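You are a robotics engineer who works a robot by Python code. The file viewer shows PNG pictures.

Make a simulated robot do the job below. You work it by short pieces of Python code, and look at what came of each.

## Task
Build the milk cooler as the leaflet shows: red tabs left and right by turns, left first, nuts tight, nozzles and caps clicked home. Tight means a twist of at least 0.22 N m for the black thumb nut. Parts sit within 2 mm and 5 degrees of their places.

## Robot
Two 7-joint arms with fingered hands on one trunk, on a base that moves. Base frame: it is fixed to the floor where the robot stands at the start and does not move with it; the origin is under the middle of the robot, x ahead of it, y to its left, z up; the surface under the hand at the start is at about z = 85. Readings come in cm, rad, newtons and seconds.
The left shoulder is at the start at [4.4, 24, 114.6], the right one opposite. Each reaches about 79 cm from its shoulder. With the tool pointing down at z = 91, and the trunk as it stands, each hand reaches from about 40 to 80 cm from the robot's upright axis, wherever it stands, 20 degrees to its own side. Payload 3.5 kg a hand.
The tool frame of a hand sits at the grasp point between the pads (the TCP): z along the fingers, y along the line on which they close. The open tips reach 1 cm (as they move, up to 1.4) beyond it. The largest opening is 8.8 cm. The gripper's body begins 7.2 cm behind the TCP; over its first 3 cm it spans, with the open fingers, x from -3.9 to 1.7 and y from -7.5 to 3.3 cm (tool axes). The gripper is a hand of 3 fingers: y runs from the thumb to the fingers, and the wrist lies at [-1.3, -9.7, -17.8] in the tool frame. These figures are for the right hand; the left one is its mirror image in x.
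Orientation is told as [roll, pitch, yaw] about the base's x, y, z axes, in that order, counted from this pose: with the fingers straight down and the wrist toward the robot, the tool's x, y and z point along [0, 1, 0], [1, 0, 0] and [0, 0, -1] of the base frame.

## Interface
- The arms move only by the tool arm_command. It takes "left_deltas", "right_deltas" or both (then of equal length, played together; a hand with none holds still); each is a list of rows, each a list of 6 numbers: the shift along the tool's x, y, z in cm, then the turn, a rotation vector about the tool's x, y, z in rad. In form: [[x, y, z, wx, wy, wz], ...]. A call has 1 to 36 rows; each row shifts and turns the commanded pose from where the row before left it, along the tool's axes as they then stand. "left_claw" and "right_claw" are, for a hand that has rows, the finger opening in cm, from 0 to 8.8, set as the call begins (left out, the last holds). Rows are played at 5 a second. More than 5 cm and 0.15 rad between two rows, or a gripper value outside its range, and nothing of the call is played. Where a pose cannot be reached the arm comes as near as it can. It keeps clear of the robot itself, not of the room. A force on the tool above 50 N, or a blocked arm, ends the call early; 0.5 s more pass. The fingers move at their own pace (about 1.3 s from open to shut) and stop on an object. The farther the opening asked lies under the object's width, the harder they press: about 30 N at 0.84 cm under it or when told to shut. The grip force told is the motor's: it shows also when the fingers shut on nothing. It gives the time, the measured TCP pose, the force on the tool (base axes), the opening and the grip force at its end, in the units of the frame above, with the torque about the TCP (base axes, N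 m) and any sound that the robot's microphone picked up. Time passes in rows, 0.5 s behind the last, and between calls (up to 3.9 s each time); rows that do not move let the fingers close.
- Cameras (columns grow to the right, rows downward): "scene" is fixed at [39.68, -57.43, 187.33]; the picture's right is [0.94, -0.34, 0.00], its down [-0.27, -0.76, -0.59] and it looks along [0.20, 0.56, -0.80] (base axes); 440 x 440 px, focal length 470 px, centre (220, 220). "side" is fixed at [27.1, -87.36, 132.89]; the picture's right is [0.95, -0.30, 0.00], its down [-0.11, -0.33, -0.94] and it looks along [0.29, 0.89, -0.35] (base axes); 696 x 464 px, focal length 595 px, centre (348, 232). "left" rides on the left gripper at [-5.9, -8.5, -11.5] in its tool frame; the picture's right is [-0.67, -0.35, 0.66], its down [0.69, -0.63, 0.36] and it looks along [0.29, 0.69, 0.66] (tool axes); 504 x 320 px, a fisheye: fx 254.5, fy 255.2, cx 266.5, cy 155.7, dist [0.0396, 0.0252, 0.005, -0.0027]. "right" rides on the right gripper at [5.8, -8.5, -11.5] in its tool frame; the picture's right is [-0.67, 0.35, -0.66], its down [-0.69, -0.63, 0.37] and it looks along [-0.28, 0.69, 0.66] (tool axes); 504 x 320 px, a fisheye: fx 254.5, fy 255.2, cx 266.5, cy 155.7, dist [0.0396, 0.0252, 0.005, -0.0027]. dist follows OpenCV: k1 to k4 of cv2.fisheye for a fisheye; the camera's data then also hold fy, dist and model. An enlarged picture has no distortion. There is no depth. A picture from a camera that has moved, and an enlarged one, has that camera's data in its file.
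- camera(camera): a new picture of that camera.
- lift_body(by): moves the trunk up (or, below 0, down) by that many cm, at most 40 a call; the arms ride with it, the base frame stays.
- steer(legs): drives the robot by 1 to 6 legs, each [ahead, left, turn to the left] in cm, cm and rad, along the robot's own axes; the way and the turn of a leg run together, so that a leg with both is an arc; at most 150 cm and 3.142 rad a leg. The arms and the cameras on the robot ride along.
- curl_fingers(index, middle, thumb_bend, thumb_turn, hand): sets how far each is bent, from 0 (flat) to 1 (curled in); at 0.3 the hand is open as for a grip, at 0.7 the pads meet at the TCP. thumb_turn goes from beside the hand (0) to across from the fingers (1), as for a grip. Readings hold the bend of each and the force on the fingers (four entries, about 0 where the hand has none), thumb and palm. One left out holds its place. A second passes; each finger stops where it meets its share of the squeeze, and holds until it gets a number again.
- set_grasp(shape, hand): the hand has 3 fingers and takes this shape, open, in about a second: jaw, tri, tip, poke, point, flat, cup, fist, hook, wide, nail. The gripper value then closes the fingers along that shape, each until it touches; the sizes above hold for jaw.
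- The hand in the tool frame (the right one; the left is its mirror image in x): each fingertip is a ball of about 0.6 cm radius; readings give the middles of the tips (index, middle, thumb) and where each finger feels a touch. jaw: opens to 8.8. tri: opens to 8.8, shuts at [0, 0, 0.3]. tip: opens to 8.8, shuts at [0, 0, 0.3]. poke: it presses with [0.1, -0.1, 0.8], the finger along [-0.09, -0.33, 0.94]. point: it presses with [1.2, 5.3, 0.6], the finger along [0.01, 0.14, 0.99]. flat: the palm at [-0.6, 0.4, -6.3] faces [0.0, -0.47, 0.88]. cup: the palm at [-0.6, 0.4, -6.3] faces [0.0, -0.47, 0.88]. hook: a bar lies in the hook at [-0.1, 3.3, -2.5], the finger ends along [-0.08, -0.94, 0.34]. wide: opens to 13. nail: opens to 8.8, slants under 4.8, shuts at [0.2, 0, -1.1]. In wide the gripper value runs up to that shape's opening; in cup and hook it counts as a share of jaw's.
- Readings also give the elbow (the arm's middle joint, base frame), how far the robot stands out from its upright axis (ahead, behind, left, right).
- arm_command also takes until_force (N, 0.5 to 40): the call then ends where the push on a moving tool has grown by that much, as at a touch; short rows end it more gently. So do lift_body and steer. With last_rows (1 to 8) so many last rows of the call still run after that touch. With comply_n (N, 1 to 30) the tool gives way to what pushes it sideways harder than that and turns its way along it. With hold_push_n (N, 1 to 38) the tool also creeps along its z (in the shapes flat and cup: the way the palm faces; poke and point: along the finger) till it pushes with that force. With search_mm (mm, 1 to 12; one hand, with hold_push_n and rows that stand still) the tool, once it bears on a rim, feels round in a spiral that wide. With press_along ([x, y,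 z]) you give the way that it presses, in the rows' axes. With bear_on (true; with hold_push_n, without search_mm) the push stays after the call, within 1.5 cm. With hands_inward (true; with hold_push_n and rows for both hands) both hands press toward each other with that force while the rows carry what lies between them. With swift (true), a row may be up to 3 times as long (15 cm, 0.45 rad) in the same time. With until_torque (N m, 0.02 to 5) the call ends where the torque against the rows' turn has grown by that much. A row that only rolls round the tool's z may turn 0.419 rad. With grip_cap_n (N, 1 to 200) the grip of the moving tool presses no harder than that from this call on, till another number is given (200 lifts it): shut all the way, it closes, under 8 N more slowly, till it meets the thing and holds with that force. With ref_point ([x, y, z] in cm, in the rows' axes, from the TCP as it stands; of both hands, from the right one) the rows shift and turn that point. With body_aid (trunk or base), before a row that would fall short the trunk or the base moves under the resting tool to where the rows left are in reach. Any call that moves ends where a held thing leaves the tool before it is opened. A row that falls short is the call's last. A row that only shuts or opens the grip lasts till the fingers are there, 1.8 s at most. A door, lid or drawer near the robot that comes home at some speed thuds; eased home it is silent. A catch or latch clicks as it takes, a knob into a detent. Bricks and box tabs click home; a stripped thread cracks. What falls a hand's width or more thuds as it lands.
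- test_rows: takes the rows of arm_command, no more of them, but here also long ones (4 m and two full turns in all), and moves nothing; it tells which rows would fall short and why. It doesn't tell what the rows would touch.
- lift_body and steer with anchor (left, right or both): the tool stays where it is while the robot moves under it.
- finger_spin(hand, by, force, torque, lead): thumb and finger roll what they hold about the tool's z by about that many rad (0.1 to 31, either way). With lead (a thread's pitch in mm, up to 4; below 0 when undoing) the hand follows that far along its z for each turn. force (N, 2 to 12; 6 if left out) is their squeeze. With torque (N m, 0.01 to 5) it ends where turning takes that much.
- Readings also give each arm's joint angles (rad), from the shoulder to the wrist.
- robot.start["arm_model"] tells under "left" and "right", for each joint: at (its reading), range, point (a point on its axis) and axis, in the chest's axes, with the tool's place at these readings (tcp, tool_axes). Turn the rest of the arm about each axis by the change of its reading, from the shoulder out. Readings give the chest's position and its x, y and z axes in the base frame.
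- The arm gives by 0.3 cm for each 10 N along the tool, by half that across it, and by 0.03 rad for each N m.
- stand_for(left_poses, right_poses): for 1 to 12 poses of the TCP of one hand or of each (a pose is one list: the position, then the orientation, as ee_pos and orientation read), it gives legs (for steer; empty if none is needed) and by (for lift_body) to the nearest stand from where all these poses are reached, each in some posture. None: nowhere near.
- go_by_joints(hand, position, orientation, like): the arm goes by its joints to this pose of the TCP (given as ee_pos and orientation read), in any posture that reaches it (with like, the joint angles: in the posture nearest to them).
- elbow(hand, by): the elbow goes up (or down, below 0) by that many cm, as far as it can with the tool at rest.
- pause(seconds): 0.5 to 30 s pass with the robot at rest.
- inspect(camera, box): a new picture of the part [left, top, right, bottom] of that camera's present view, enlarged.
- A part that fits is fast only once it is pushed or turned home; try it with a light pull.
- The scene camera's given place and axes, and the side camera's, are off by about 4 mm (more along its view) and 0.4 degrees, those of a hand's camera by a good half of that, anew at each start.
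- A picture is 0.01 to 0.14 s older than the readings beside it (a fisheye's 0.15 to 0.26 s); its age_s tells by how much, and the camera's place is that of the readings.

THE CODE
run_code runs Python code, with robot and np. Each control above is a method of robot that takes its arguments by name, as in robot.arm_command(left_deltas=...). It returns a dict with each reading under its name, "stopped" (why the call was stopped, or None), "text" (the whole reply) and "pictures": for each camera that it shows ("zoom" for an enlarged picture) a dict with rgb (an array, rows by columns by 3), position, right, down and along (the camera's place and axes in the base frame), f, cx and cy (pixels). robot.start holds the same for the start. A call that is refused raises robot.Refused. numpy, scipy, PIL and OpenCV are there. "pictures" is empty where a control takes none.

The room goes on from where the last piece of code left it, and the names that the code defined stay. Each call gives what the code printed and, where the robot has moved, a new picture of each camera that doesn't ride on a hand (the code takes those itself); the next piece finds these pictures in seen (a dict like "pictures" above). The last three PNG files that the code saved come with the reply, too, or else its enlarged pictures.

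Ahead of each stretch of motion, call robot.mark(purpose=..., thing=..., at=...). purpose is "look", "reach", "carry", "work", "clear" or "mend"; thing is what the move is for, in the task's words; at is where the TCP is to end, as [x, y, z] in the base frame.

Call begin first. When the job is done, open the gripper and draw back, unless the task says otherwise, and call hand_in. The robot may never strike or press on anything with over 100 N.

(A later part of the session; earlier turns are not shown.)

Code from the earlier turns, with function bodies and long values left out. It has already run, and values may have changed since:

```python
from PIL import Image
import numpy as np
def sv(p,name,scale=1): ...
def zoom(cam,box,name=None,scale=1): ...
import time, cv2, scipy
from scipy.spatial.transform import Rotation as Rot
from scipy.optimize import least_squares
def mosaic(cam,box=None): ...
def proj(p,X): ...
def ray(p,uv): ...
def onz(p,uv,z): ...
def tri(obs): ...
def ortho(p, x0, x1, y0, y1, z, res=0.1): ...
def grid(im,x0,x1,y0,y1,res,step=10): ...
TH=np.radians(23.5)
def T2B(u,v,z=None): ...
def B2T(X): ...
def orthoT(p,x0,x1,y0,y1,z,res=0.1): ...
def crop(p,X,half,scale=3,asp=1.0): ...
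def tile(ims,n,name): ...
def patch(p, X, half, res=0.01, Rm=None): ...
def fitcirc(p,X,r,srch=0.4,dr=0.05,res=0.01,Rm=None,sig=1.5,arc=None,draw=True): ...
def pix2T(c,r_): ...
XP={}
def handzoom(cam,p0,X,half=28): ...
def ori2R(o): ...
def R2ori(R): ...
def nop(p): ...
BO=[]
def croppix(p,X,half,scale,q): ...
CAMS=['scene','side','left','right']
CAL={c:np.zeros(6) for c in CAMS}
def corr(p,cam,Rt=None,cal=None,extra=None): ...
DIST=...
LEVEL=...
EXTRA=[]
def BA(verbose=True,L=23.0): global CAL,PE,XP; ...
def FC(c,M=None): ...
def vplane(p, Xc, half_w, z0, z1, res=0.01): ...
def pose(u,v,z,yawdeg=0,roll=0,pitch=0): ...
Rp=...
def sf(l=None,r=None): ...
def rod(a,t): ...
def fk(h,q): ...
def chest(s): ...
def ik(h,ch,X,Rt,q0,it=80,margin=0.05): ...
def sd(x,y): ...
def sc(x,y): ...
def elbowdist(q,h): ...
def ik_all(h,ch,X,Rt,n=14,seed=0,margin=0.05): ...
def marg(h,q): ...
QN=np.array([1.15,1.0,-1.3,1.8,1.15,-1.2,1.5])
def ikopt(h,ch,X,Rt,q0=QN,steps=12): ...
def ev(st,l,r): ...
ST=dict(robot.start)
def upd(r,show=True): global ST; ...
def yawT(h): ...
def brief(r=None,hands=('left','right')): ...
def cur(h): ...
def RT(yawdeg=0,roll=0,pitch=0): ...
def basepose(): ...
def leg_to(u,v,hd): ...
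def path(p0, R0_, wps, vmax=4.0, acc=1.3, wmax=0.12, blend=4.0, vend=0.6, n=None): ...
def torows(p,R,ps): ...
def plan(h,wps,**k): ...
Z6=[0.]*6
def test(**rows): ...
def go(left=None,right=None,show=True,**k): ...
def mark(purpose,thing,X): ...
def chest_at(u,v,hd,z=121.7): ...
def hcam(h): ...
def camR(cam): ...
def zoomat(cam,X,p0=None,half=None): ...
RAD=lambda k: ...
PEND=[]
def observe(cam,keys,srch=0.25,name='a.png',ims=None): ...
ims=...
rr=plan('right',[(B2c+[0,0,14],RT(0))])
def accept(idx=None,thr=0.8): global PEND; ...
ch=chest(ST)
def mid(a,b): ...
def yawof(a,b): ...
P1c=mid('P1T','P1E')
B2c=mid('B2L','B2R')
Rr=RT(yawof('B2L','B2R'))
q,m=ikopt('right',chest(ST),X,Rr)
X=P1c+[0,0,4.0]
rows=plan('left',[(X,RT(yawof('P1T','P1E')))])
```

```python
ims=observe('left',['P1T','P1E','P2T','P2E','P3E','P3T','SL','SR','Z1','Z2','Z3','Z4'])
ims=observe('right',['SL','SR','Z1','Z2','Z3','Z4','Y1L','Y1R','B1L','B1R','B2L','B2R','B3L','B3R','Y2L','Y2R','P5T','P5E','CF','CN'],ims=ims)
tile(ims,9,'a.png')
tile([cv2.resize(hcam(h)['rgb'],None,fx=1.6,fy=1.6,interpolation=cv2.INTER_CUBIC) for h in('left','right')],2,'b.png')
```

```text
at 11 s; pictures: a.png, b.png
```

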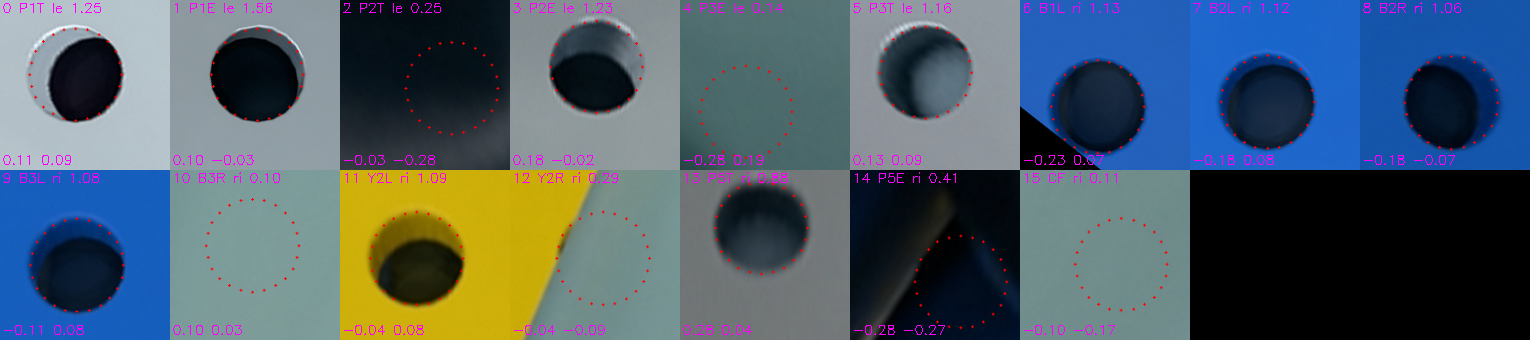

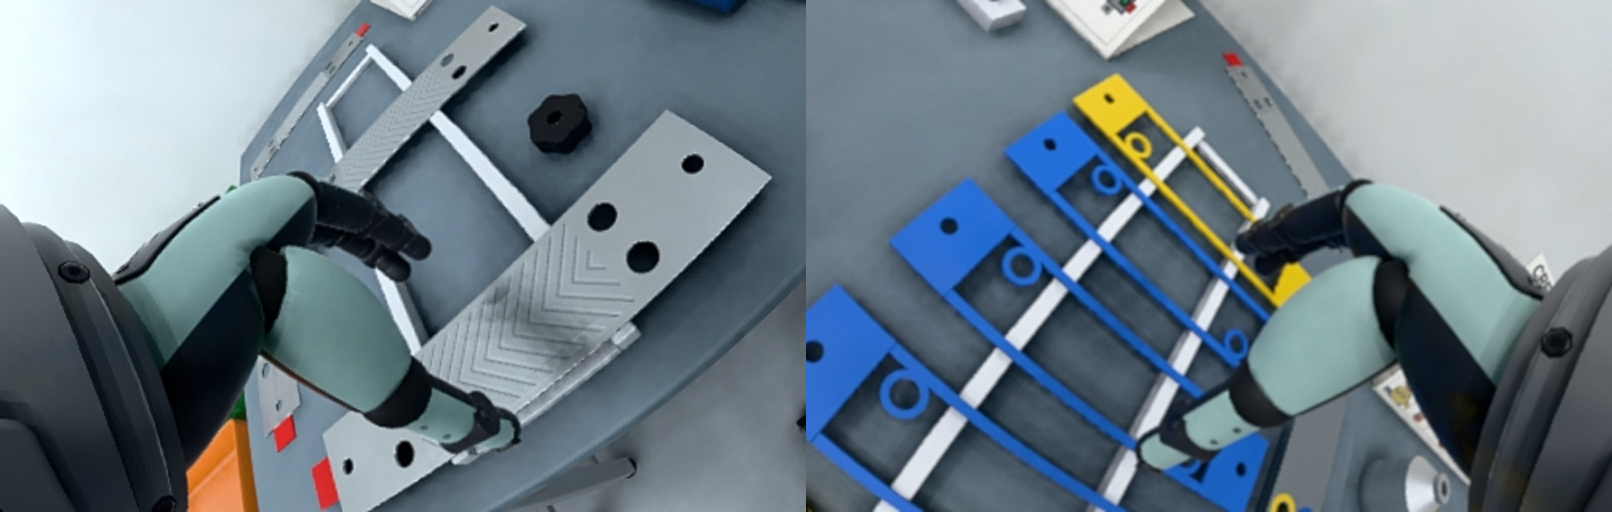

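```python
accept(thr=0.95)
import inspect as _i
_src=None
def BA(verbose=True,L=23.0):
    global CAL,XP,PE
    keys=sorted({o['key'] for o in BO});pids=sorted({o['pid'] for o in BO if o['pid']})
    ki={k:i for i,k in enumerate(keys)};pi={k:i for i,k in enumerate(pids)}
    x0=np.concatenate([CAL[c] for c in CAMS]+[XP[k] for k in keys]+[np.zeros(6*len(pids))])
    D=np.array([ray(o['p'],o['uv']) for o in BO]);P=np.array([o['p']['position'] for o in BO]);RT_=np.array([o['Rt'] for o in BO])
    ci=np.array([CAMS.index(o['cam']) for o in BO]);kk=np.array([ki[o['key']] for o in BO]);pp=np.array([pi.get(o['pid'],-1) for o in BO])
    W=np.array([o['w']/o['p']['f'] if o['cam'] in('scene','side') else o['w']/1200 for o in BO])
    def un(x): return x[:24].reshape(4,6),x[24:24+3*len(keys)].reshape(-1,3),np.vstack([x[24+3*len(keys):].reshape(-1,6),np.zeros((1,6))])
    def obsres(x):
        C,X,E=un(x)
        w=np.einsum('nij,nj->ni',RT_,C[ci,3:])+E[pp,3:];t=np.einsum('nij,nj->ni',RT_,C[ci,:3])+E[pp,:3]
        d=Rot.from_rotvec(w).apply(D);v=X[kk]-P-t;n=np.linalg.norm(v,axis=1,keepdims=True)
        return (v/n-d),n
    def res(x):
        C,X,E=un(x);e,n=obsres(x)
        r=[(e/W[:,None]).ravel()]
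        for i,c in enumerate(CAMS):
            s=(0.35,0.005) if i<2 else (0.2,0.003)
            r+= [C[i,:3]/s[0],C[i,3:]/s[1]]
        r+=[(E[:-1,:3]/0.06).ravel(),(E[:-1,3:]/0.0015).ravel()]
        r.append([(np.linalg.norm(X[ki[a]]-X[ki[b]])-L)/0.02 for a,b in DIST if a in ki and b in ki])
        for g in LEVEL:
            z=np.array([X[ki[k],2] for k in g if k in ki]);r.append((z-z.mean())/0.015)
        for fn in EXTRA: r.append(fn({k:X[ki[k]] for k in keys},dict(zip(CAMS,C))))
        return np.concatenate([np.ravel(a) for a in r])
    s=least_squares(res,x0,loss='soft_l1',f_scale=2.0,x_scale='jac')
    C,X,E=un(s.x);CAL={c:C[i] for i,c in enumerate(CAMS)}
    for k in keys:XP[k]=X[ki[k]]
    PE={k:E[pi[k]] for k in pids}
    e,n=obsres(s.x);er=np.linalg.norm(e,axis=1)*n[:,0]
    if verbose:
        print('cost',round(s.cost,1))
        for c in CAMS: print(c,CAL[c][:3].round(2),np.degrees(CAL[c][3:]).round(2),'rms',np.sqrt(np.mean(er[ci==CAMS.index(c)]**2)).round(3))
        print([(BO[i]['cam'],BO[i]['key'],BO[i]['pid'],float(er[i].round(3))) for i in np.argsort(-er)[:4]])
        for k in pids[-8:]: print(k,B2T(PE[k][:3]).round(2),(PE[k][3:]*1000).round(1))
        for k in ['SL','SR']: print(k,B2T(XP[k]).round(2))
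BA()
P1c=mid('P1T','P1E');print(B2T(P1c))
X=P1c+[0,0,0.14]
mark('reach','first plate',X)
rows=plan('left',[(X,RT(yawof('P1T','P1E')))],vmax=1.5)
r=go(left=rows,until_force=6)
if not r['stopped']:
    r=go(left=[Z6],left_claw=0,grip_cap_n=14);print(r['text'])
```

```text
cost 11.2
scene [-0.09 -0.18 -0.14] [0.3  0.05 0.28] rms 0.007
side [-0.31 -0.05  0.04] [ 0.06 -0.06 -0.13] rms 0.006
left [-0.22  0.01 -0.01] [-0.12 -0.06  0.11] rms 0.009
right [ 0.12  0.14 -0.02] [-0.01  0.14  0.05] rms 0.011
[('right', 'P2E', 'right3.6', 0.023), ('left', 'N2', 'left0', 0.023), ('right', 'SL', 'right3.6', 0.021), ('right', 'P5T', 'right0', 0.018)]
left0 [ 0.01 -0.04  0.05] [-0.4 -0.7 -0.9]
left10.7 [-0.03 -0.   -0.02] [-0.1  0.2 -0.2]
left3.6 [ 0.01  0.02 -0.02] [0.2 0.1 0.7]
right0 [-0.03  0.05  0.03] [1.2 0.9 0.1]
right10.7 [ 0.1  -0.03 -0.08] [-0.2 -0.1 -0.2]
right3.6 [-0.02  0.    0.04] [ 0.1 -0.9 -0.2]
SL [42.07 13.43 94.74]
SR [42.03 -9.56 94.74]
[33.85194936 35.59662213 86.42974792]
t 13.2 stopped None {"left joints allow a turn about the tool's z of": [4.887, -1.92]}
  left [33.83 35.4  86.72] rp [0.001, 0.0] yaw 0.51 F [-0.2 -0.8 -0.2] M [ 0.04 -0.01  0.  ] gap 7.26 gf 0.0 ff [0.1, 0.0, 0.0, 0.0, 0.0, 0.0] q [-0.1   1.07 -0.24  2.24  0.85 -1.27  1.12]
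  right [ 50.19 -31.77  96.24] rp [-0.001, -0.002] yaw -0.35 F [-0.1 -0.3  0.4] M [-0.01  0.    0.02] gap 8.78 gf 0.0 ff [0.0, 0.1, 0.0, 0.0, 0.1, 0.1] q [ 0.92  1.38 -1.03  1.85  1.24 -1.06  1.21]
t 14.5 stopped None {'left_mean force': [0.41, 0.46, 0.31], 'left_touch': [[-0.49, 2.87, 0.47], [0.9, 2.96, 0.47], [0.0, -2.97, 0.48]], 'right_mean force': [0.01, -0.17, -0.14], "left joints allow a turn about the tool's z of": [4.887, -1.92]}
  left [33.79 35.45 86.92] rp [0.001, 0.0] yaw 0.51 F [0.5 0.3 5.3] M [0.01 0.03 0.02] gap 5.2 gf 13.1 ff [6.1, 2.6, 0.0, 0.0, 8.6, 0.0] q [-0.1   1.07 -0.24  2.24  0.85 -1.27  1.12]
  right [ 50.19 -31.79  96.24] rp [-0.001, -0.002] yaw -0.35 F [ 0.6  0.2 -0.3] M [ 0.    0.01 -0.01] gap 8.78 gf 0.1 ff [0.1, 0.0, 0.0, 0.0, 0.0, 0.0] q [ 0.92  1.38 -1.03  1.85  1.24 -1.06  1.21]
time_s: 14.5
left_ee_pos: [16.85, 45.98, 86.92]
left_orientation: [0.001, 0.0, 0.419]
left_force: [0.3, 0.5, 5.3]
left_mean force: [0.41, 0.46, 0.31]
left_moment: [0.0, 0.03, 0.02]
left_finger_gap: 5.2
left_gripper_force: 13.1
left_shape: jaw
left_bend: [0.46, 0.45, 0.47, 0.99]
left_finger forces: [6.1, 2.6, 0.0, 0.0, 8.6, 0.0]
left_fingertips: [[-0.48, 3.22, 0.28], [0.91, 3.29, 0.36], [-0.07, -3.16, 0.29]]
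left_touch: [[-0.49, 2.87, 0.47], [0.9, 2.96, 0.47], [0.0, -2.97, 0.48]]
left_joint angles: [-0.099, 1.066, -0.241, 2.239, 0.852, -1.269, 1.117]
left_elbow: [-21.11, 47.48, 106.15]
right_ee_pos: [58.7, -9.14, 96.24]
right_orientation: [-0.001, -0.002, 0.404]
right_force: [0.5, 0.4, -0.3]
right_mean force: [0.01, -0.17, -0.14]
right_moment: [0.0, 0.01, -0.01]
right_finger_gap: 8.78
right_gripper_force: 0.1
right_shape: jaw
right_bend: [0.3, 0.3, 0.3, 0.97]
right_finger forces: [0.1, 0.0, 0.0, 0.0, 0.0, 0.0]
right_fingertips: [[0.46, 4.92, 0.15], [-0.89, 4.93, 0.29], [0.06, -4.99, 0.04]]
right_joint angles: [0.923, 1.377, -1.028, 1.847, 1.237, -1.058, 1.206]
right_elbow: [34.64, -37.77, 120.37]
left joints allow a turn about the tool's z of: [4.887, -1.92]
trunk travel left (down, up): [-29.5, 16.0]
robot x, y, heading: [-2.92, 0.69, 0.42]
stands out: [58.5, 26.1, 57.9, 57.3]
chest position: [-3.49, 0.49, 121.76]
chest axes: [[0.9106, 0.407, -0.0719], [-0.408, 0.913, 0.0002], [0.0657, 0.0292, 0.9974]]
at 14 s; pictures: scene, side
```

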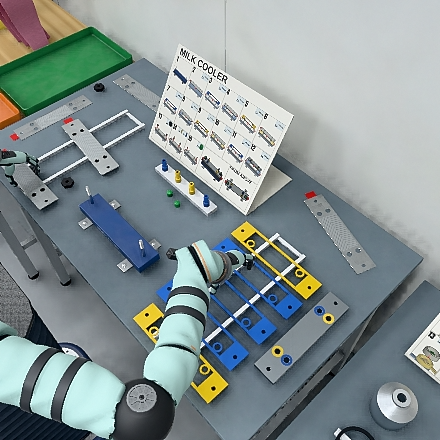

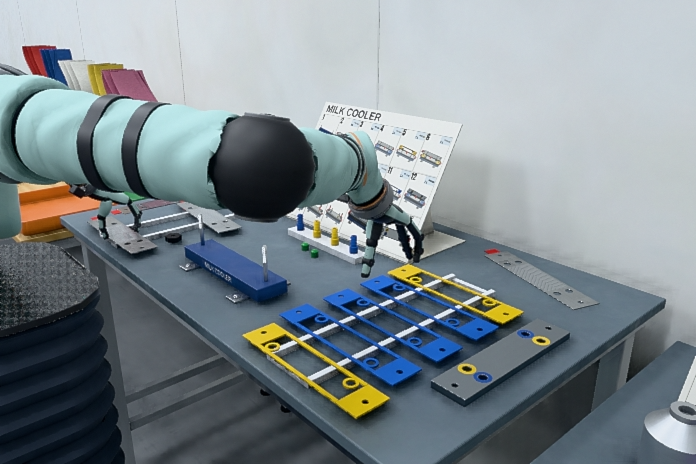

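```python
p0=hcam('left');X,R=cur('left')
a=zoomat('left',X+R@np.array([0,3,0.4]),p0,half=35);b=zoomat('left',X+R@np.array([0,-3,0.4]),p0,half=35)
tile([a['rgb'],b['rgb'],cv2.resize(p0['rgb'],None,fx=1.5,fy=1.5)],3,'a.png')
sv(zoom('side',[85,195,175,255]),'b.png',2)
sv(zoom('scene',[0,140,70,210]),'c.png',2)
```

```text
at 14 s; pictures: b.png, c.png
```

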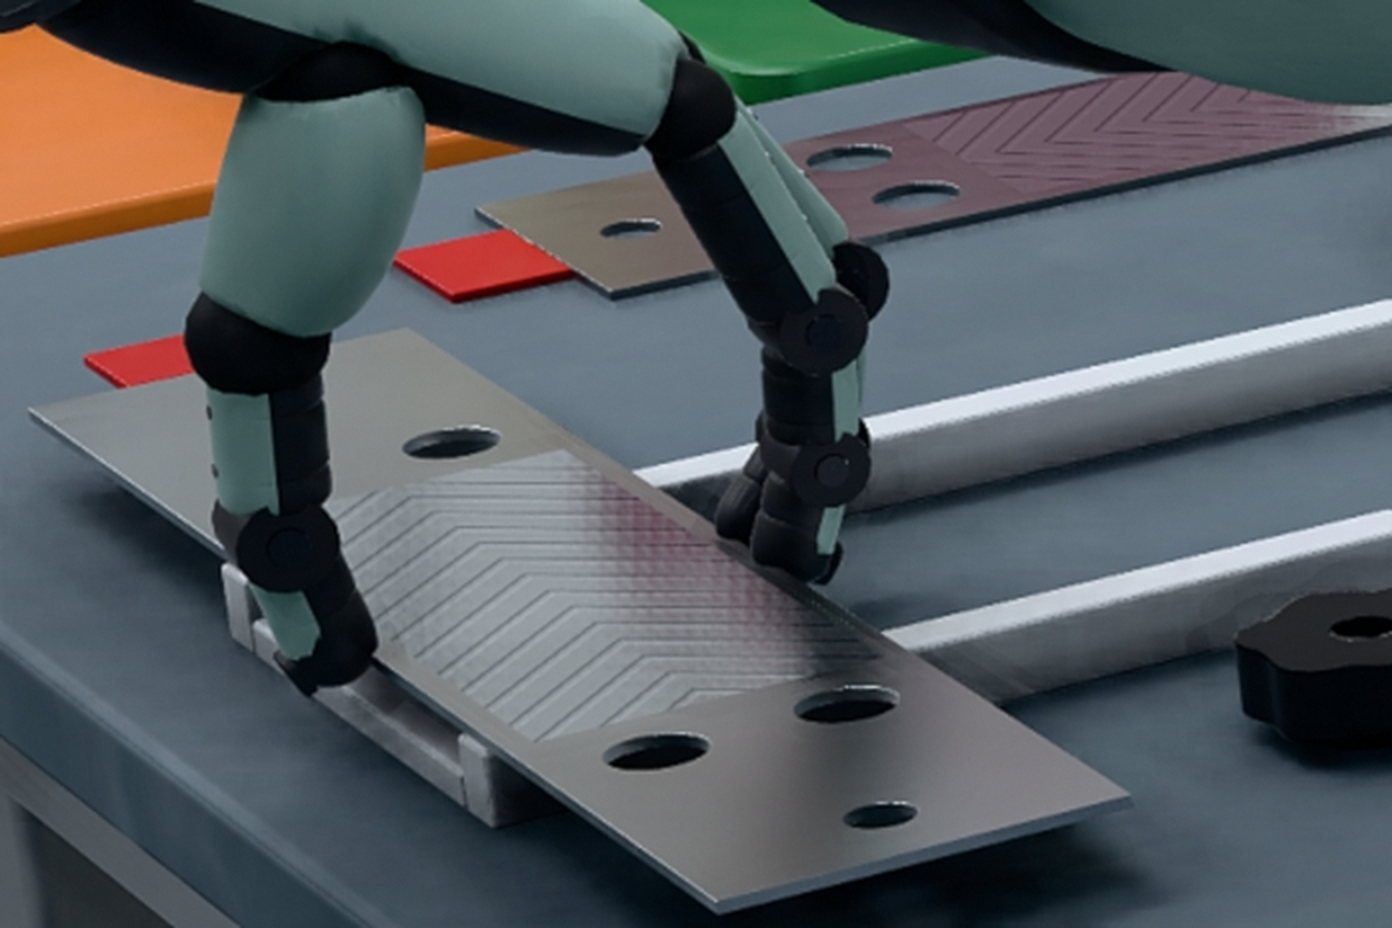

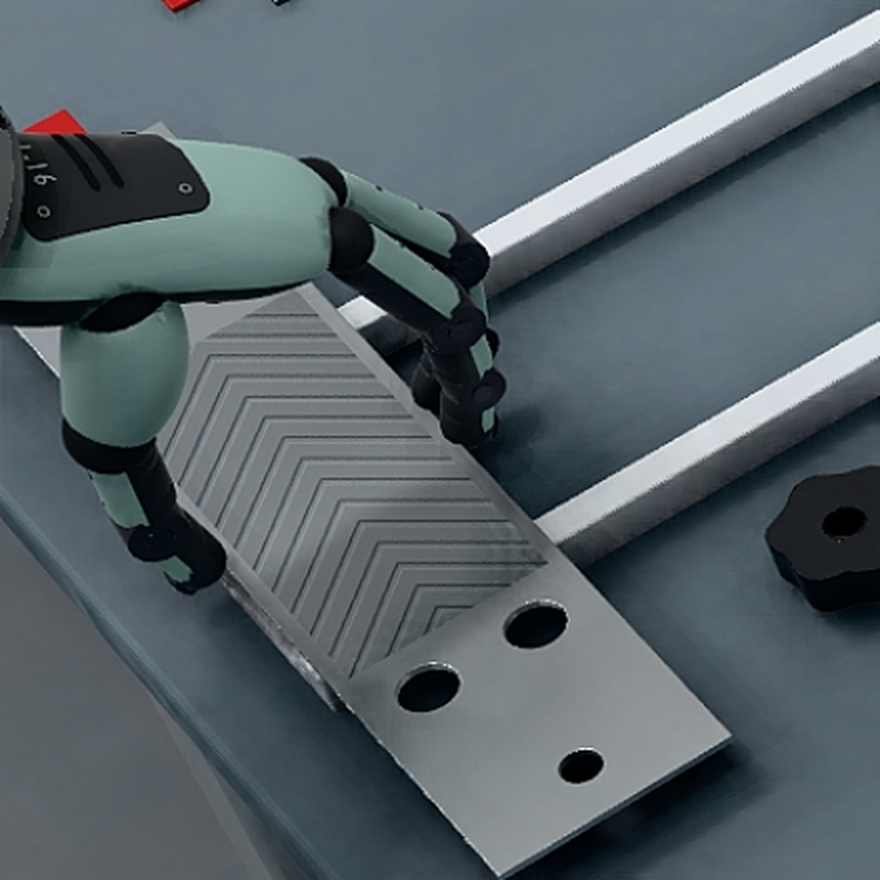

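```python
def overlay(p,h,scale=2,pts=[]):
    im=cv2.resize(p['rgb'],None,fx=scale,fy=scale,interpolation=cv2.INTER_CUBIC);X,R=cur(h)
    for t in ST[h+'_fingertips']:
        P=X+R@np.array(t);uv=proj(p,P)*scale;rr=0.6*p['f']/((P-p['position'])@p['along'])*scale
        cv2.circle(im,tuple(int(a) for a in uv),int(rr),(255,255,0),1);cv2.circle(im,tuple(int(a) for a in uv),2,(255,255,0),-1)
    for t in ST.get(h+'_touch') or []:
        if t is None or len(t)!=3: continue
        uv=proj(p,X+R@np.array(t))*scale;cv2.circle(im,tuple(int(a) for a in uv),3,(255,0,0),-1)
    for P in pts: uv=proj(p,P)*scale;cv2.circle(im,tuple(int(a) for a in uv),3,(0,255,0),-1)
    return im
def bright(im,g=0.6): return (255*(im/255.)**g).astype(np.uint8)
Image.fromarray(bright(overlay(corr(zoom('side',[95,210,145,243]),'side'),'left'))).save('b.png')
a=corr(a,'left',R);b=corr(b,'left',R)
tile([bright(overlay(a,'left',1.5)),bright(overlay(b,'left',1.5))],2,'c.png')
```

```text
at 14 s; pictures: b.png, c.png
```

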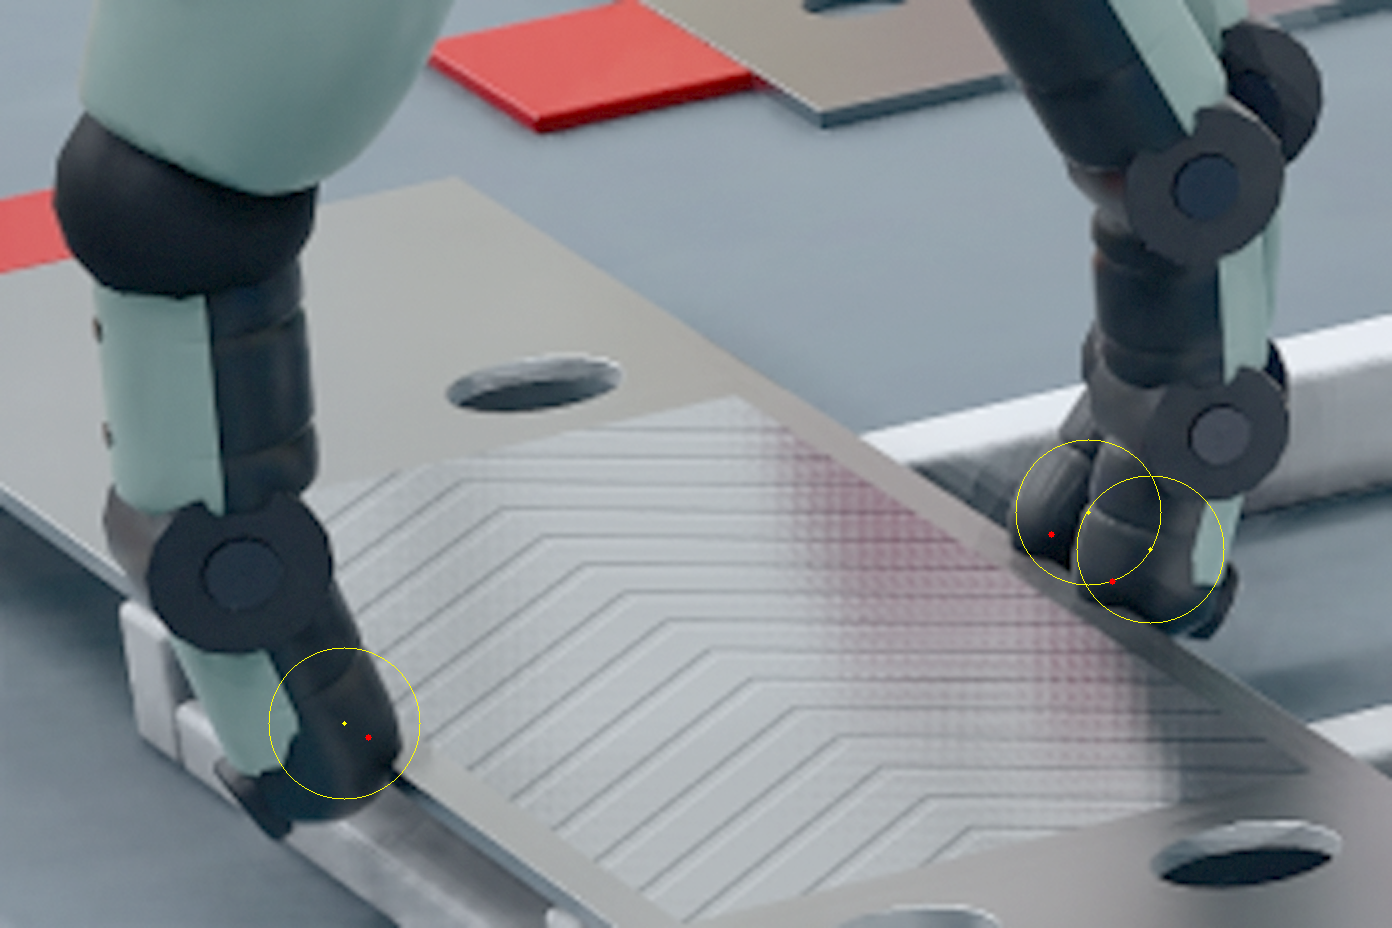

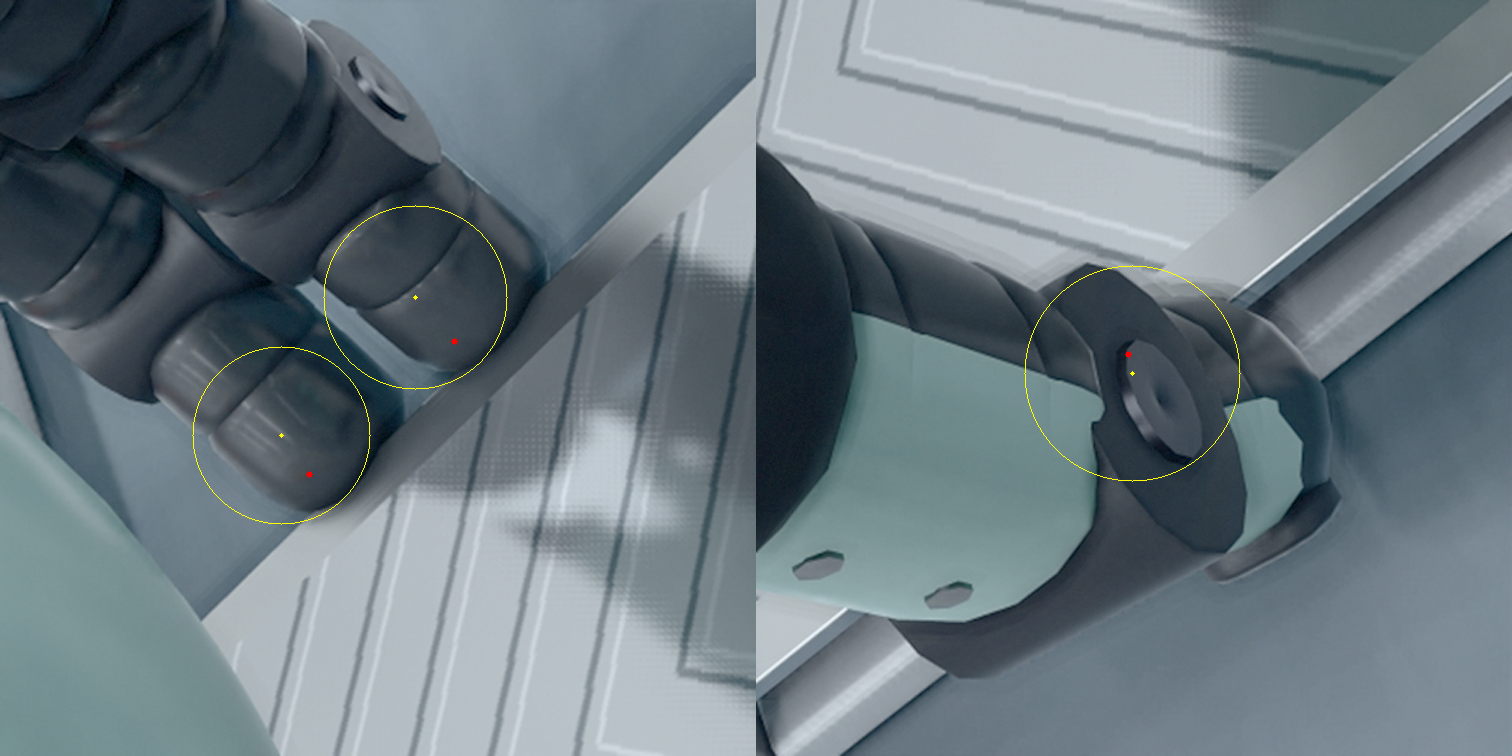

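```python
mark('mend','first plate',P1c)
r=go(left=[Z6,Z6,[0,0,0.18,0,0,0],[0,0,0.17,0,0,0]],left_claw=6.3)
r=go(left=[Z6],left_claw=0,grip_cap_n=14);print(ST['left_fingertips'])
Image.fromarray(bright(overlay(corr(zoom('side',[95,210,145,243]),'side'),'left'))).save('b.png')
```

```text
t 16.6 stopped None {"left joints allow a turn about the tool's z of": [4.887, -1.92]}
  left [33.59 35.45 86.32] rp [0.001, 0.0] yaw 0.51 F [-0.6 -0.1  0.6] M [0.01 0.01 0.04] gap 6.12 gf 0.0 ff [0.0, 0.0, 0.0, 0.0, 0.0, 0.0] q [-0.1   1.06 -0.25  2.23  0.84 -1.26  1.11]
  right [ 50.19 -31.77  96.24] rp [-0.001, -0.002] yaw -0.35 F [ 0.3 -0.1  0.5] M [-0.   -0.03 -0.01] gap 8.78 gf 0.1 ff [0.0, 0.0, 0.0, 0.0, 0.1, 0.0] q [ 0.92  1.38 -1.03  1.85  1.24 -1.06  1.21]
t 17.9 stopped None {'left_mean force': [0.17, -0.13, 0.08], 'left_touch': [[-0.52, 3.01, -0.9], [0.88, 3.24, -0.88], [-0.03, -2.61, 0.12]], 'right_mean force': [0.24, -0.09, -0.18], "left joints allow a turn about the tool's z of": [4.887, -1.92]}
  left [33.59 35.45 86.3 ] rp [0.001, 0.002] yaw 0.51 F [-0.8 -0.3 -0.7] M [0.03 0.05 0.03] gap 4.39 gf 14.7 ff [11.9, 1.4, 0.0, 0.0, 14.1, 0.0] q [-0.1   1.06 -0.25  2.23  0.84 -1.26  1.11]
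  right [ 50.2  -31.78  96.24] rp [-0.001, -0.002] yaw -0.35 F [ 0.2  0.2 -0.3] M [-0.01 -0.01  0.  ] gap 8.78 gf 0.1 ff [0.0, 0.1, 0.0, 0.1, 0.1, 0.0] q [ 0.92  1.38 -1.03  1.85  1.24 -1.06  1.21]
[[-0.44, 2.89, 0.29], [0.92, 2.65, 0.28], [-0.07, -2.92, 0.33]]
at 18 s; pictures: scene, side, b.png
```

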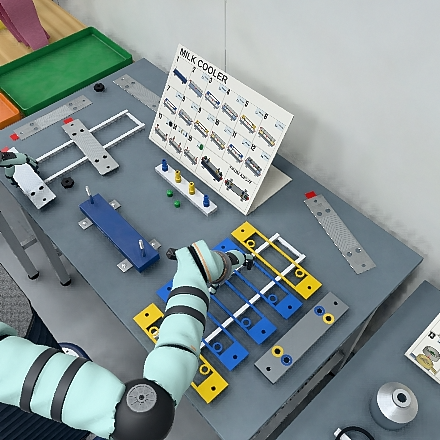

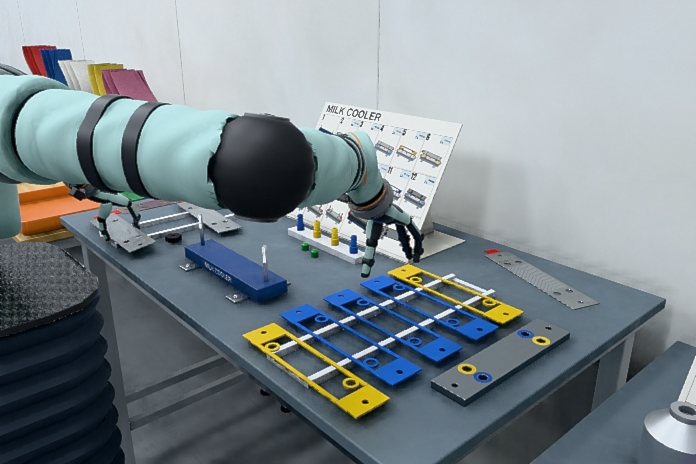

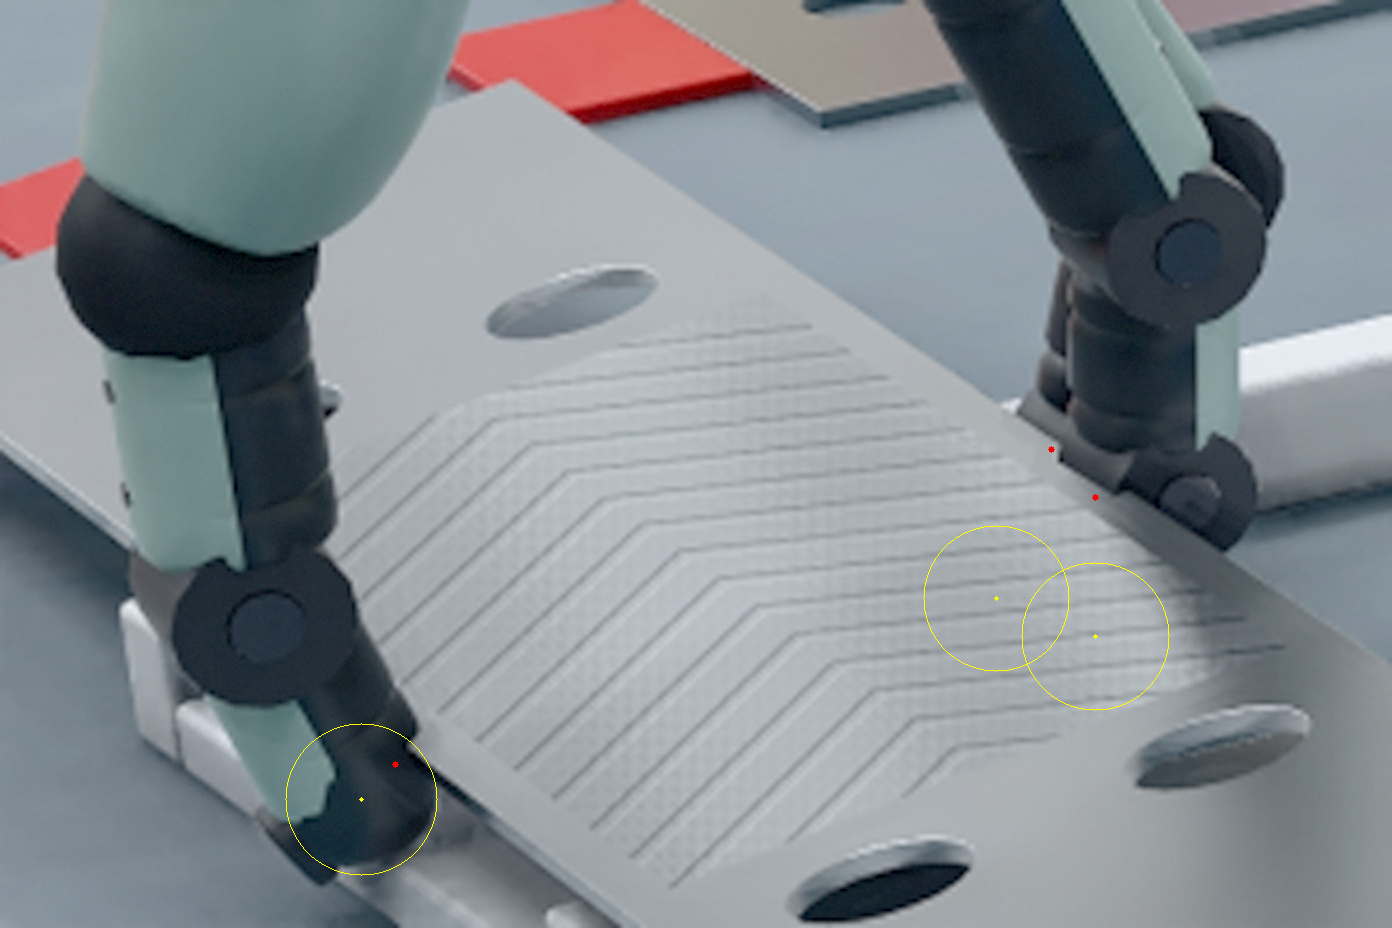

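```python
# port holes of a plate, from the far right plate
def frame(a,b):
    y=XP[a]-XP[b];y/=np.linalg.norm(y);z=np.array([0,0,1.]);x=np.cross(y,z);x/=np.linalg.norm(x);z=np.cross(x,y)
    return (XP[a]+XP[b])/2,np.stack([x,y,z],1)
c5,R5=frame('P5T','P5E')
for sx in(1,-1):
    for sy in(1,-1):
        Xc,r_,im,s=fitcirc(FC('scene'),c5+R5@np.array([1.35*sx,7.3*sy,0]),0.68,srch=0.2,dr=0.06);print((R5.T@(Xc-c5)).round(2),r_)
cb,Rb=frame('B2L','B2R')
for q in [(1.4,7.3),(-1.4,-7.3)]:
    Xc,r_,im,s=fitcirc(FC('scene'),cb+Rb@np.array([*q,0]),0.7,srch=0.2,dr=0.06);print('gask',(Rb.T@(Xc-cb)).round(2),r_)
cc,Rc=frame('CF','CN')
for sx in(1,-1):
    for sy in(1,-1):
        Xc,r_,im,s=fitcirc(FC('scene'),cc+Rc@np.array([1.35*sx,7.3*sy,0]),0.62,srch=0.2,dr=0.1);print('cov',(Rc.T@(Xc-cc)).round(2),r_)
tile([patch(FC('scene'),c5+R5@np.array([0,11,0]),5,0.0125,R5)[0],patch(FC('scene'),cc+Rc@np.array([0,9,0]),5,0.0125,Rc)[0]],2,'a.png')
```

```text
[ 1.35  7.2  -0.  ] 0.687
[ 1.35 -7.19  0.  ] 0.6890000000000001
[-1.35  7.2  -0.  ] 0.688
[-1.35 -7.19  0.  ] 0.6900000000000001
gask [ 1.37  7.21 -0.  ] 0.71
gask [-1.34 -7.19  0.  ] 0.711
cov [ 1.34  7.21 -0.  ] 0.658
cov [ 1.34 -7.19  0.  ] 0.662
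cov [-1.36  7.21 -0.  ] 0.66
cov [-1.35 -7.19  0.  ] 0.66
at 18 s; pictures: a.png
```

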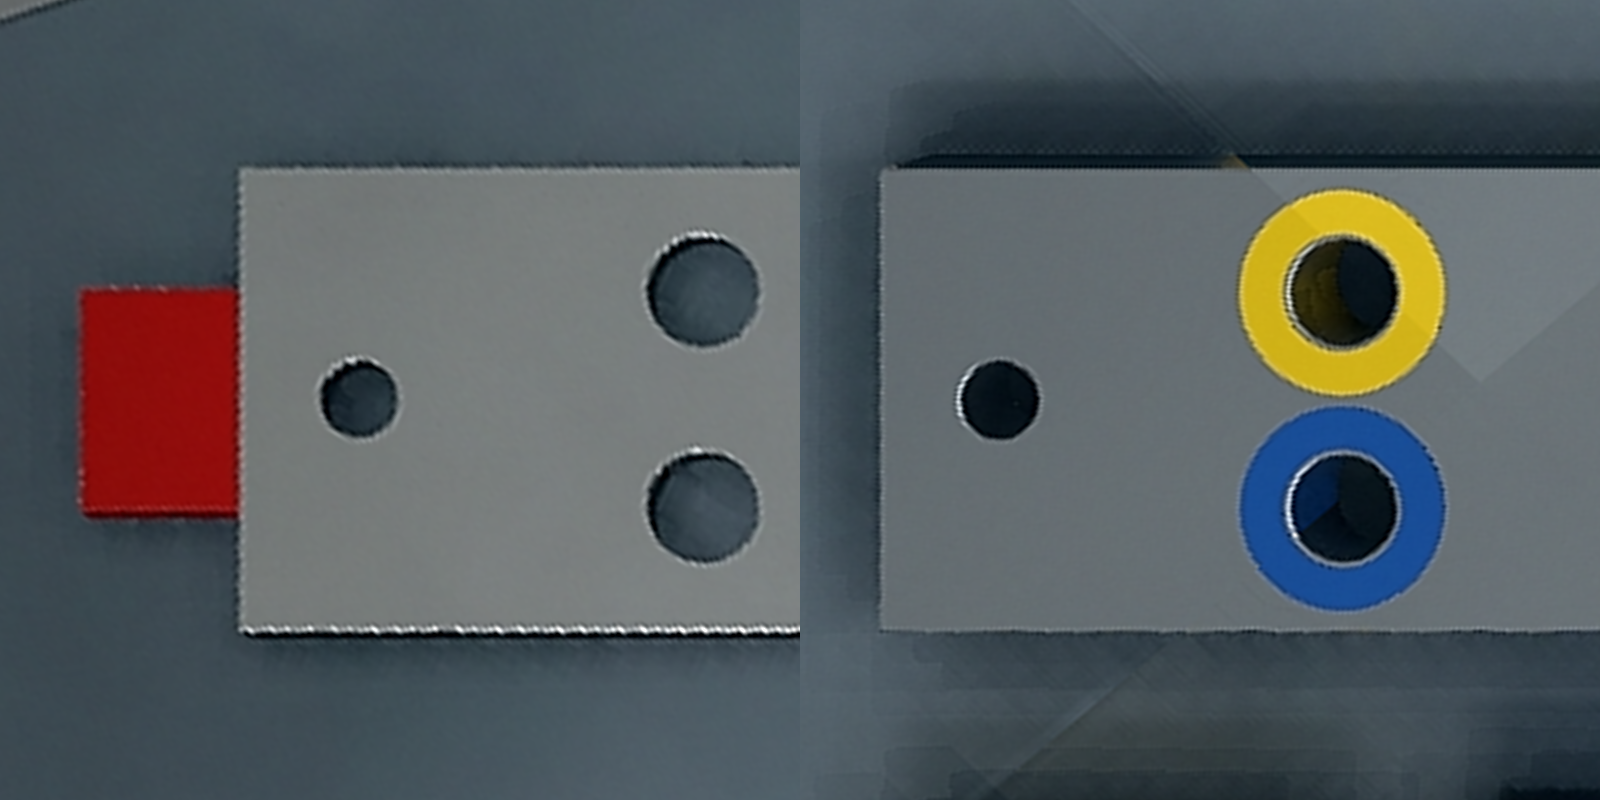

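```python
MODEL={'plate':[(0,11.5,.475),(0,-11.5,.475)]+[(sx*1.35,sy*7.2,.693) for sy in(1,-1) for sx in(1,-1)],
'cover':[(0,11.5,.48),(0,-11.5,.48)]+[(sx*1.35,sy*7.2,1.29) for sy in(1,-1) for sx in(1,-1)],
'blue':[(0,11.5,.483),(0,-11.5,.483),(1.35,7.2,.71),(-1.35,-7.2,.71)],
'yellow':[(0,11.5,.483),(0,-11.5,.483),(-1.35,7.2,.71),(1.35,-7.2,.71)]}
def zoombox(cam,Xs,p0=None,pad=1.0):
    pc=corr(robot.start['pictures'][cam],cam) if p0 is None else corr(p0,cam,camR(cam))
    H,W=pc['rgb'].shape[:2];Xs=np.array(Xs)
    uv=proj(pc,np.concatenate([Xs+pad*np.array(d) for d in[(1,0,0),(-1,0,0),(0,1,0),(0,-1,0),(0,0,0.5),(0,0,-0.5)]]))
    lo,hi=uv.min(0),uv.max(0)
    if hi[0]<0 or hi[1]<0 or lo[0]>W or lo[1]>H: return None
    lo=np.clip(lo,0,[W,H]);hi=np.clip(hi,0,[W,H]);c=(lo+hi)/2
    if p0 is None:
        s=max((hi-lo)[0]/W,(hi-lo)[1]/H,1/6);sz=np.array([W,H])*s
    else: sz=np.maximum(hi-lo,44)
    l=np.clip(c-sz/2,0,np.array([W,H])-sz)
    p=zoom(cam,[int(l[0]),int(l[1]),int(l[0])+int(sz[0]),int(l[1])+int(sz[1])])
    return corr(p,cam,camR(cam))
def inside(p,X,m=5):
    uv=proj(p,X);return m<uv[0]<p['rgb'].shape[1]-m and m<uv[1]<p['rgb'].shape[0]-m
def eul(R): return np.degrees(Rot.from_matrix(Rot.from_euler('z',-TH).as_matrix()@R).as_euler('xyz'))
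def partpose(h,kind,c,R,cams=None,srch=0.5,studs=False,name='a.png',thr=0.75,prior=(0.6,0.1),excl=()):
    cams=cams or [h,'scene','side'];mod=MODEL[kind];c0,R0_=np.array(c,float),R.copy();views=[]
    for cam in cams:
        p0=hcam(cam) if cam in('left','right') else None
        for sg in(1,-1):
            idx=[i for i,m in enumerate(mod) if m[1]*sg>0]
            Xs=[c+R@np.array([mod[i][0],mod[i][1],0]) for i in idx]
            if studs: Xs.append(XP['SL' if sg>0 else 'SR'])
            p=zoombox(cam,Xs,p0,pad=1.0+srch)
            if p is not None: views.append((cam,p,idx,sg))
    E=np.zeros(6);sob=[];sims=[]
    if studs:
        for cam,p,idx,sg in views:
            k='SL' if sg>0 else 'SR'
            if cam not in('left','right') or not inside(p,XP[k]) or (cam,k) in excl: continue
            Xc,r_,im,s=fitcirc(p,XP[k],0.3,srch=0.3,dr=0,res=0.01);im=cv2.resize(im,(150,150));d=B2T(Xc-XP[k])
            cv2.putText(im,'%s %s %.2f'%(k,cam[:2],s),(2,12),0,0.45,(255,0,255),1);cv2.putText(im,'%.2f %.2f'%(d[0],d[1]),(2,144),0,0.45,(255,0,255),1);sims.append(im)
            if s>0.8: sob.append((cam,p,k,ray(p,proj(p,Xc))))
    for it,sr in enumerate([srch,min(srch,0.25),0.12]):
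        ob=[];ims=[]
        for cam,p,idx,sg in views:
            q=dict(p)
            if cam==h:
                Rm=Rot.from_rotvec(E[3:]).as_matrix();q['position']=p['position']+E[:3]
                for a in['right','down','along']:q[a]=Rm@p[a]
            for i in idx:
                X=c+R@np.array([mod[i][0],mod[i][1],0])
                if not inside(q,X,12) or (cam,i) in excl: continue
                Xc,r_,im,s=fitcirc(q,X,mod[i][2],srch=sr,dr=0,res=0.0125 if mod[i][2]<1 else 0.02,Rm=R)
                ims.append([cv2.resize(im,(150,150)),'%s%d %.2f'%(cam[:2],i,s),None])
                if s>thr: ims[-1][2]=len(ob);ob.append((cam,p,i,ray(p,proj(q,Xc))))
        def rr(x,raw=False):
            cc=c0+x[:3];Rr=Rot.from_rotvec(x[3:6]).as_matrix()@R0_;Re=Rot.from_rotvec(x[9:]).as_matrix();o=[]
            for cam,p,i,d in ob+sob:
                X=XP[i] if isinstance(i,str) else cc+Rr@np.array([mod[i][0],mod[i][1],0]);P=p['position']
                if cam==h: P=P+x[6:9];d=Re@d
                o.append(np.cross(X-P,d)/(1 if raw else 0.012))
            if raw: return [np.linalg.norm(a) for a in o]
            return np.concatenate(o+[x[:3]/prior[0],x[3:6]/prior[1],x[6:9]/0.1,x[9:]/0.002])
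        x0=np.concatenate([c-c0,Rot.from_matrix(R@R0_.T).as_rotvec(),E])
        s=least_squares(rr,x0,loss='soft_l1',f_scale=1.5,x_scale='jac');s=least_squares(rr,s.x,loss='cauchy',f_scale=2.5,x_scale='jac')
        c=c0+s.x[:3];R=Rot.from_rotvec(s.x[3:6]).as_matrix()@R0_;E=s.x[6:]
    er=rr(s.x,True);sdv=np.sqrt(np.diag(np.linalg.inv(s.jac.T@s.jac+1e-6*np.eye(12))))
    for im,t,j in ims:
        cv2.putText(im,t,(2,12),0,0.45,(255,0,255),1)
        if j is not None: cv2.putText(im,'e%.3f'%er[j],(2,144),0,0.45,(255,0,255),1)
    if name: tile([a[0] for a in ims]+sims,10,name)
    print('part',B2T(c).round(3),'rpy',eul(R).round(2),'n',len(ob),'studs',len(sob),'maxerr %.3f'%max(er),'sd',sdv[:3].round(3),np.degrees(sdv[3:6]).round(2),'E',B2T(E[:3]).round(2),(E[3:]*1000).round(1))
    return c,R,E
def RP(yaw=0,roll=0,pitch=0): return Rot.from_euler('z',TH).as_matrix()@Rot.from_euler('xyz',np.radians([roll,pitch,yaw])).as_matrix()
c,R,E=partpose('left','plate',P1c+T2B(-0.05,0,0.45),RP(0.6,0,-10.3))
```

```text
part [33.763 35.623 86.99 ] rpy [-1.11 -9.27 -1.99] n 12 studs 0 maxerr 0.011 sd [0.007 0.018 0.011] [0.1  0.25 0.04] E [-0.02 -0.02 -0.11] [-0.5  0.   0.2]
at 18 s; pictures: a.png
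```

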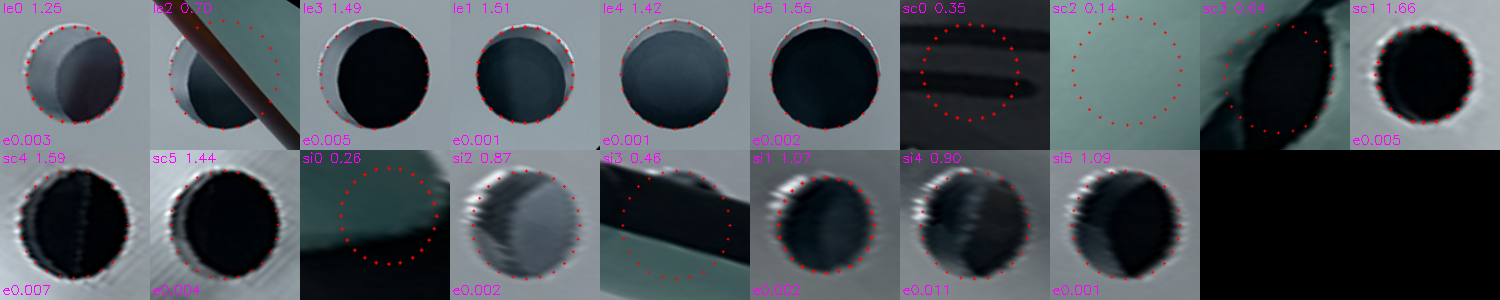

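```python
def studframe(): return frame('SL','SR')
def handfor(h,c,R,ct,Rt_,E=None):
    # hand pose (in readings' terms) that brings the part from (c,R) to (ct,Rt_)
    X,Rh=cur(h);D=Rt_@R.T
    off=np.zeros(3) if E is None else E[:3]
    return ct+D@(X+off-c)-off,D@Rh
def inhand(h,c,R):
    X,Rh=cur(h);return Rh.T@(c-X),Rh.T@R
def fromhand(h,ih):
    X,Rh=cur(h);return X+Rh@ih[0],Rh@ih[1]
cs,Rs=studframe();print(B2T(cs),eul(Rs))
Rs=RP(eul(Rs)[2])
IH=inhand('left',c,R)
Xt,Rt_=handfor('left',c,R,cs+[0,0,1.0],Rs)
X,Rh=cur('left')
wps=[(X+[0,0,3],Rh,2),(X+T2B(4.5,-2,11),Rt_,5),(Xt+[0,0,1.8],Rt_,2),(Xt,Rt_)]
rows=plan('left',wps,vmax=3.5);print(len(rows))
mark('carry','first plate',Xt)
if test(left=rows): r=go(left=rows)
print(B2T(Xt),ST['left_fingertips'],ST['chest position'])
c,R,E=partpose('left','plate',*fromhand('left',IH),studs=True)
print('err',B2T(c-cs).round(3))
```

```text
[42.05031216  1.93131704 94.73811955] [-0.00139756  0.         -0.10992306]
16
test: every row is in reach
t 19.4 stopped stopped in row 6 (left hand): the held thing left the tool; the commanded pose is now the measured one {"left joints allow a turn about the tool's z of": [2.618, -0.873], 'stopped in row 6 (left hand)': 'the held thing left the tool; the commanded pose is now the measured one'}
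  left [36.39 34.02 94.26] rp [0.011, 0.103] yaw 1.82 F [ 0.5 -0.  -1.1] M [ 0.    0.05 -0.03] gap 1.58 gf 13.8 ff [0.0, 0.0, 0.0, 0.0, 0.0, 0.0] q [ 0.21  1.18 -0.28  2.27  1.27 -1.62  1.33]
  right [ 49.97 -31.77  96.43] rp [-0.001, -0.003] yaw -0.35 F [ 0.8 -0.  -0.2] M [ 0.01  0.01 -0.03] gap 8.78 gf 0.1 ff [0.1, 0.0, 0.0, 0.0, 0.1, 0.0] q [ 0.92  1.38 -1.03  1.85  1.24 -1.06  1.21]
[41.77459832  1.76138053 95.08007364] [[-0.54, 0.66, 0.13], [0.88, 1.23, 0.11], [-0.11, -0.13, -0.22]] [-3.58, 0.66, 121.78]
Traceback (most recent call last):
  File "code35", line 22, in <module>
    c,R,E=partpose('left','plate',*fromhand('left',IH),studs=True)
          ~~~~~~~~^^^^^^^^^^^^^^^^^^^^^^^^^^^^^^^^^^^^^^^^^^^^^^^^
  File "code34", line 69, in partpose
    print('part',B2T(c).round(3),'rpy',eul(R).round(2),'n',len(ob),'studs',len(sob),'maxerr %.3f'%max(er),'sd',sdv[:3].round(3),np.degrees(sdv[3:6]).round(2),'E',B2T(E[:3]).round(2),(E[3:]*1000).round(1))
                                                                                                  ~~~^^^^
ValueError: max() iterable argument is empty
at 20 s; pictures: scene, side, a.png
```

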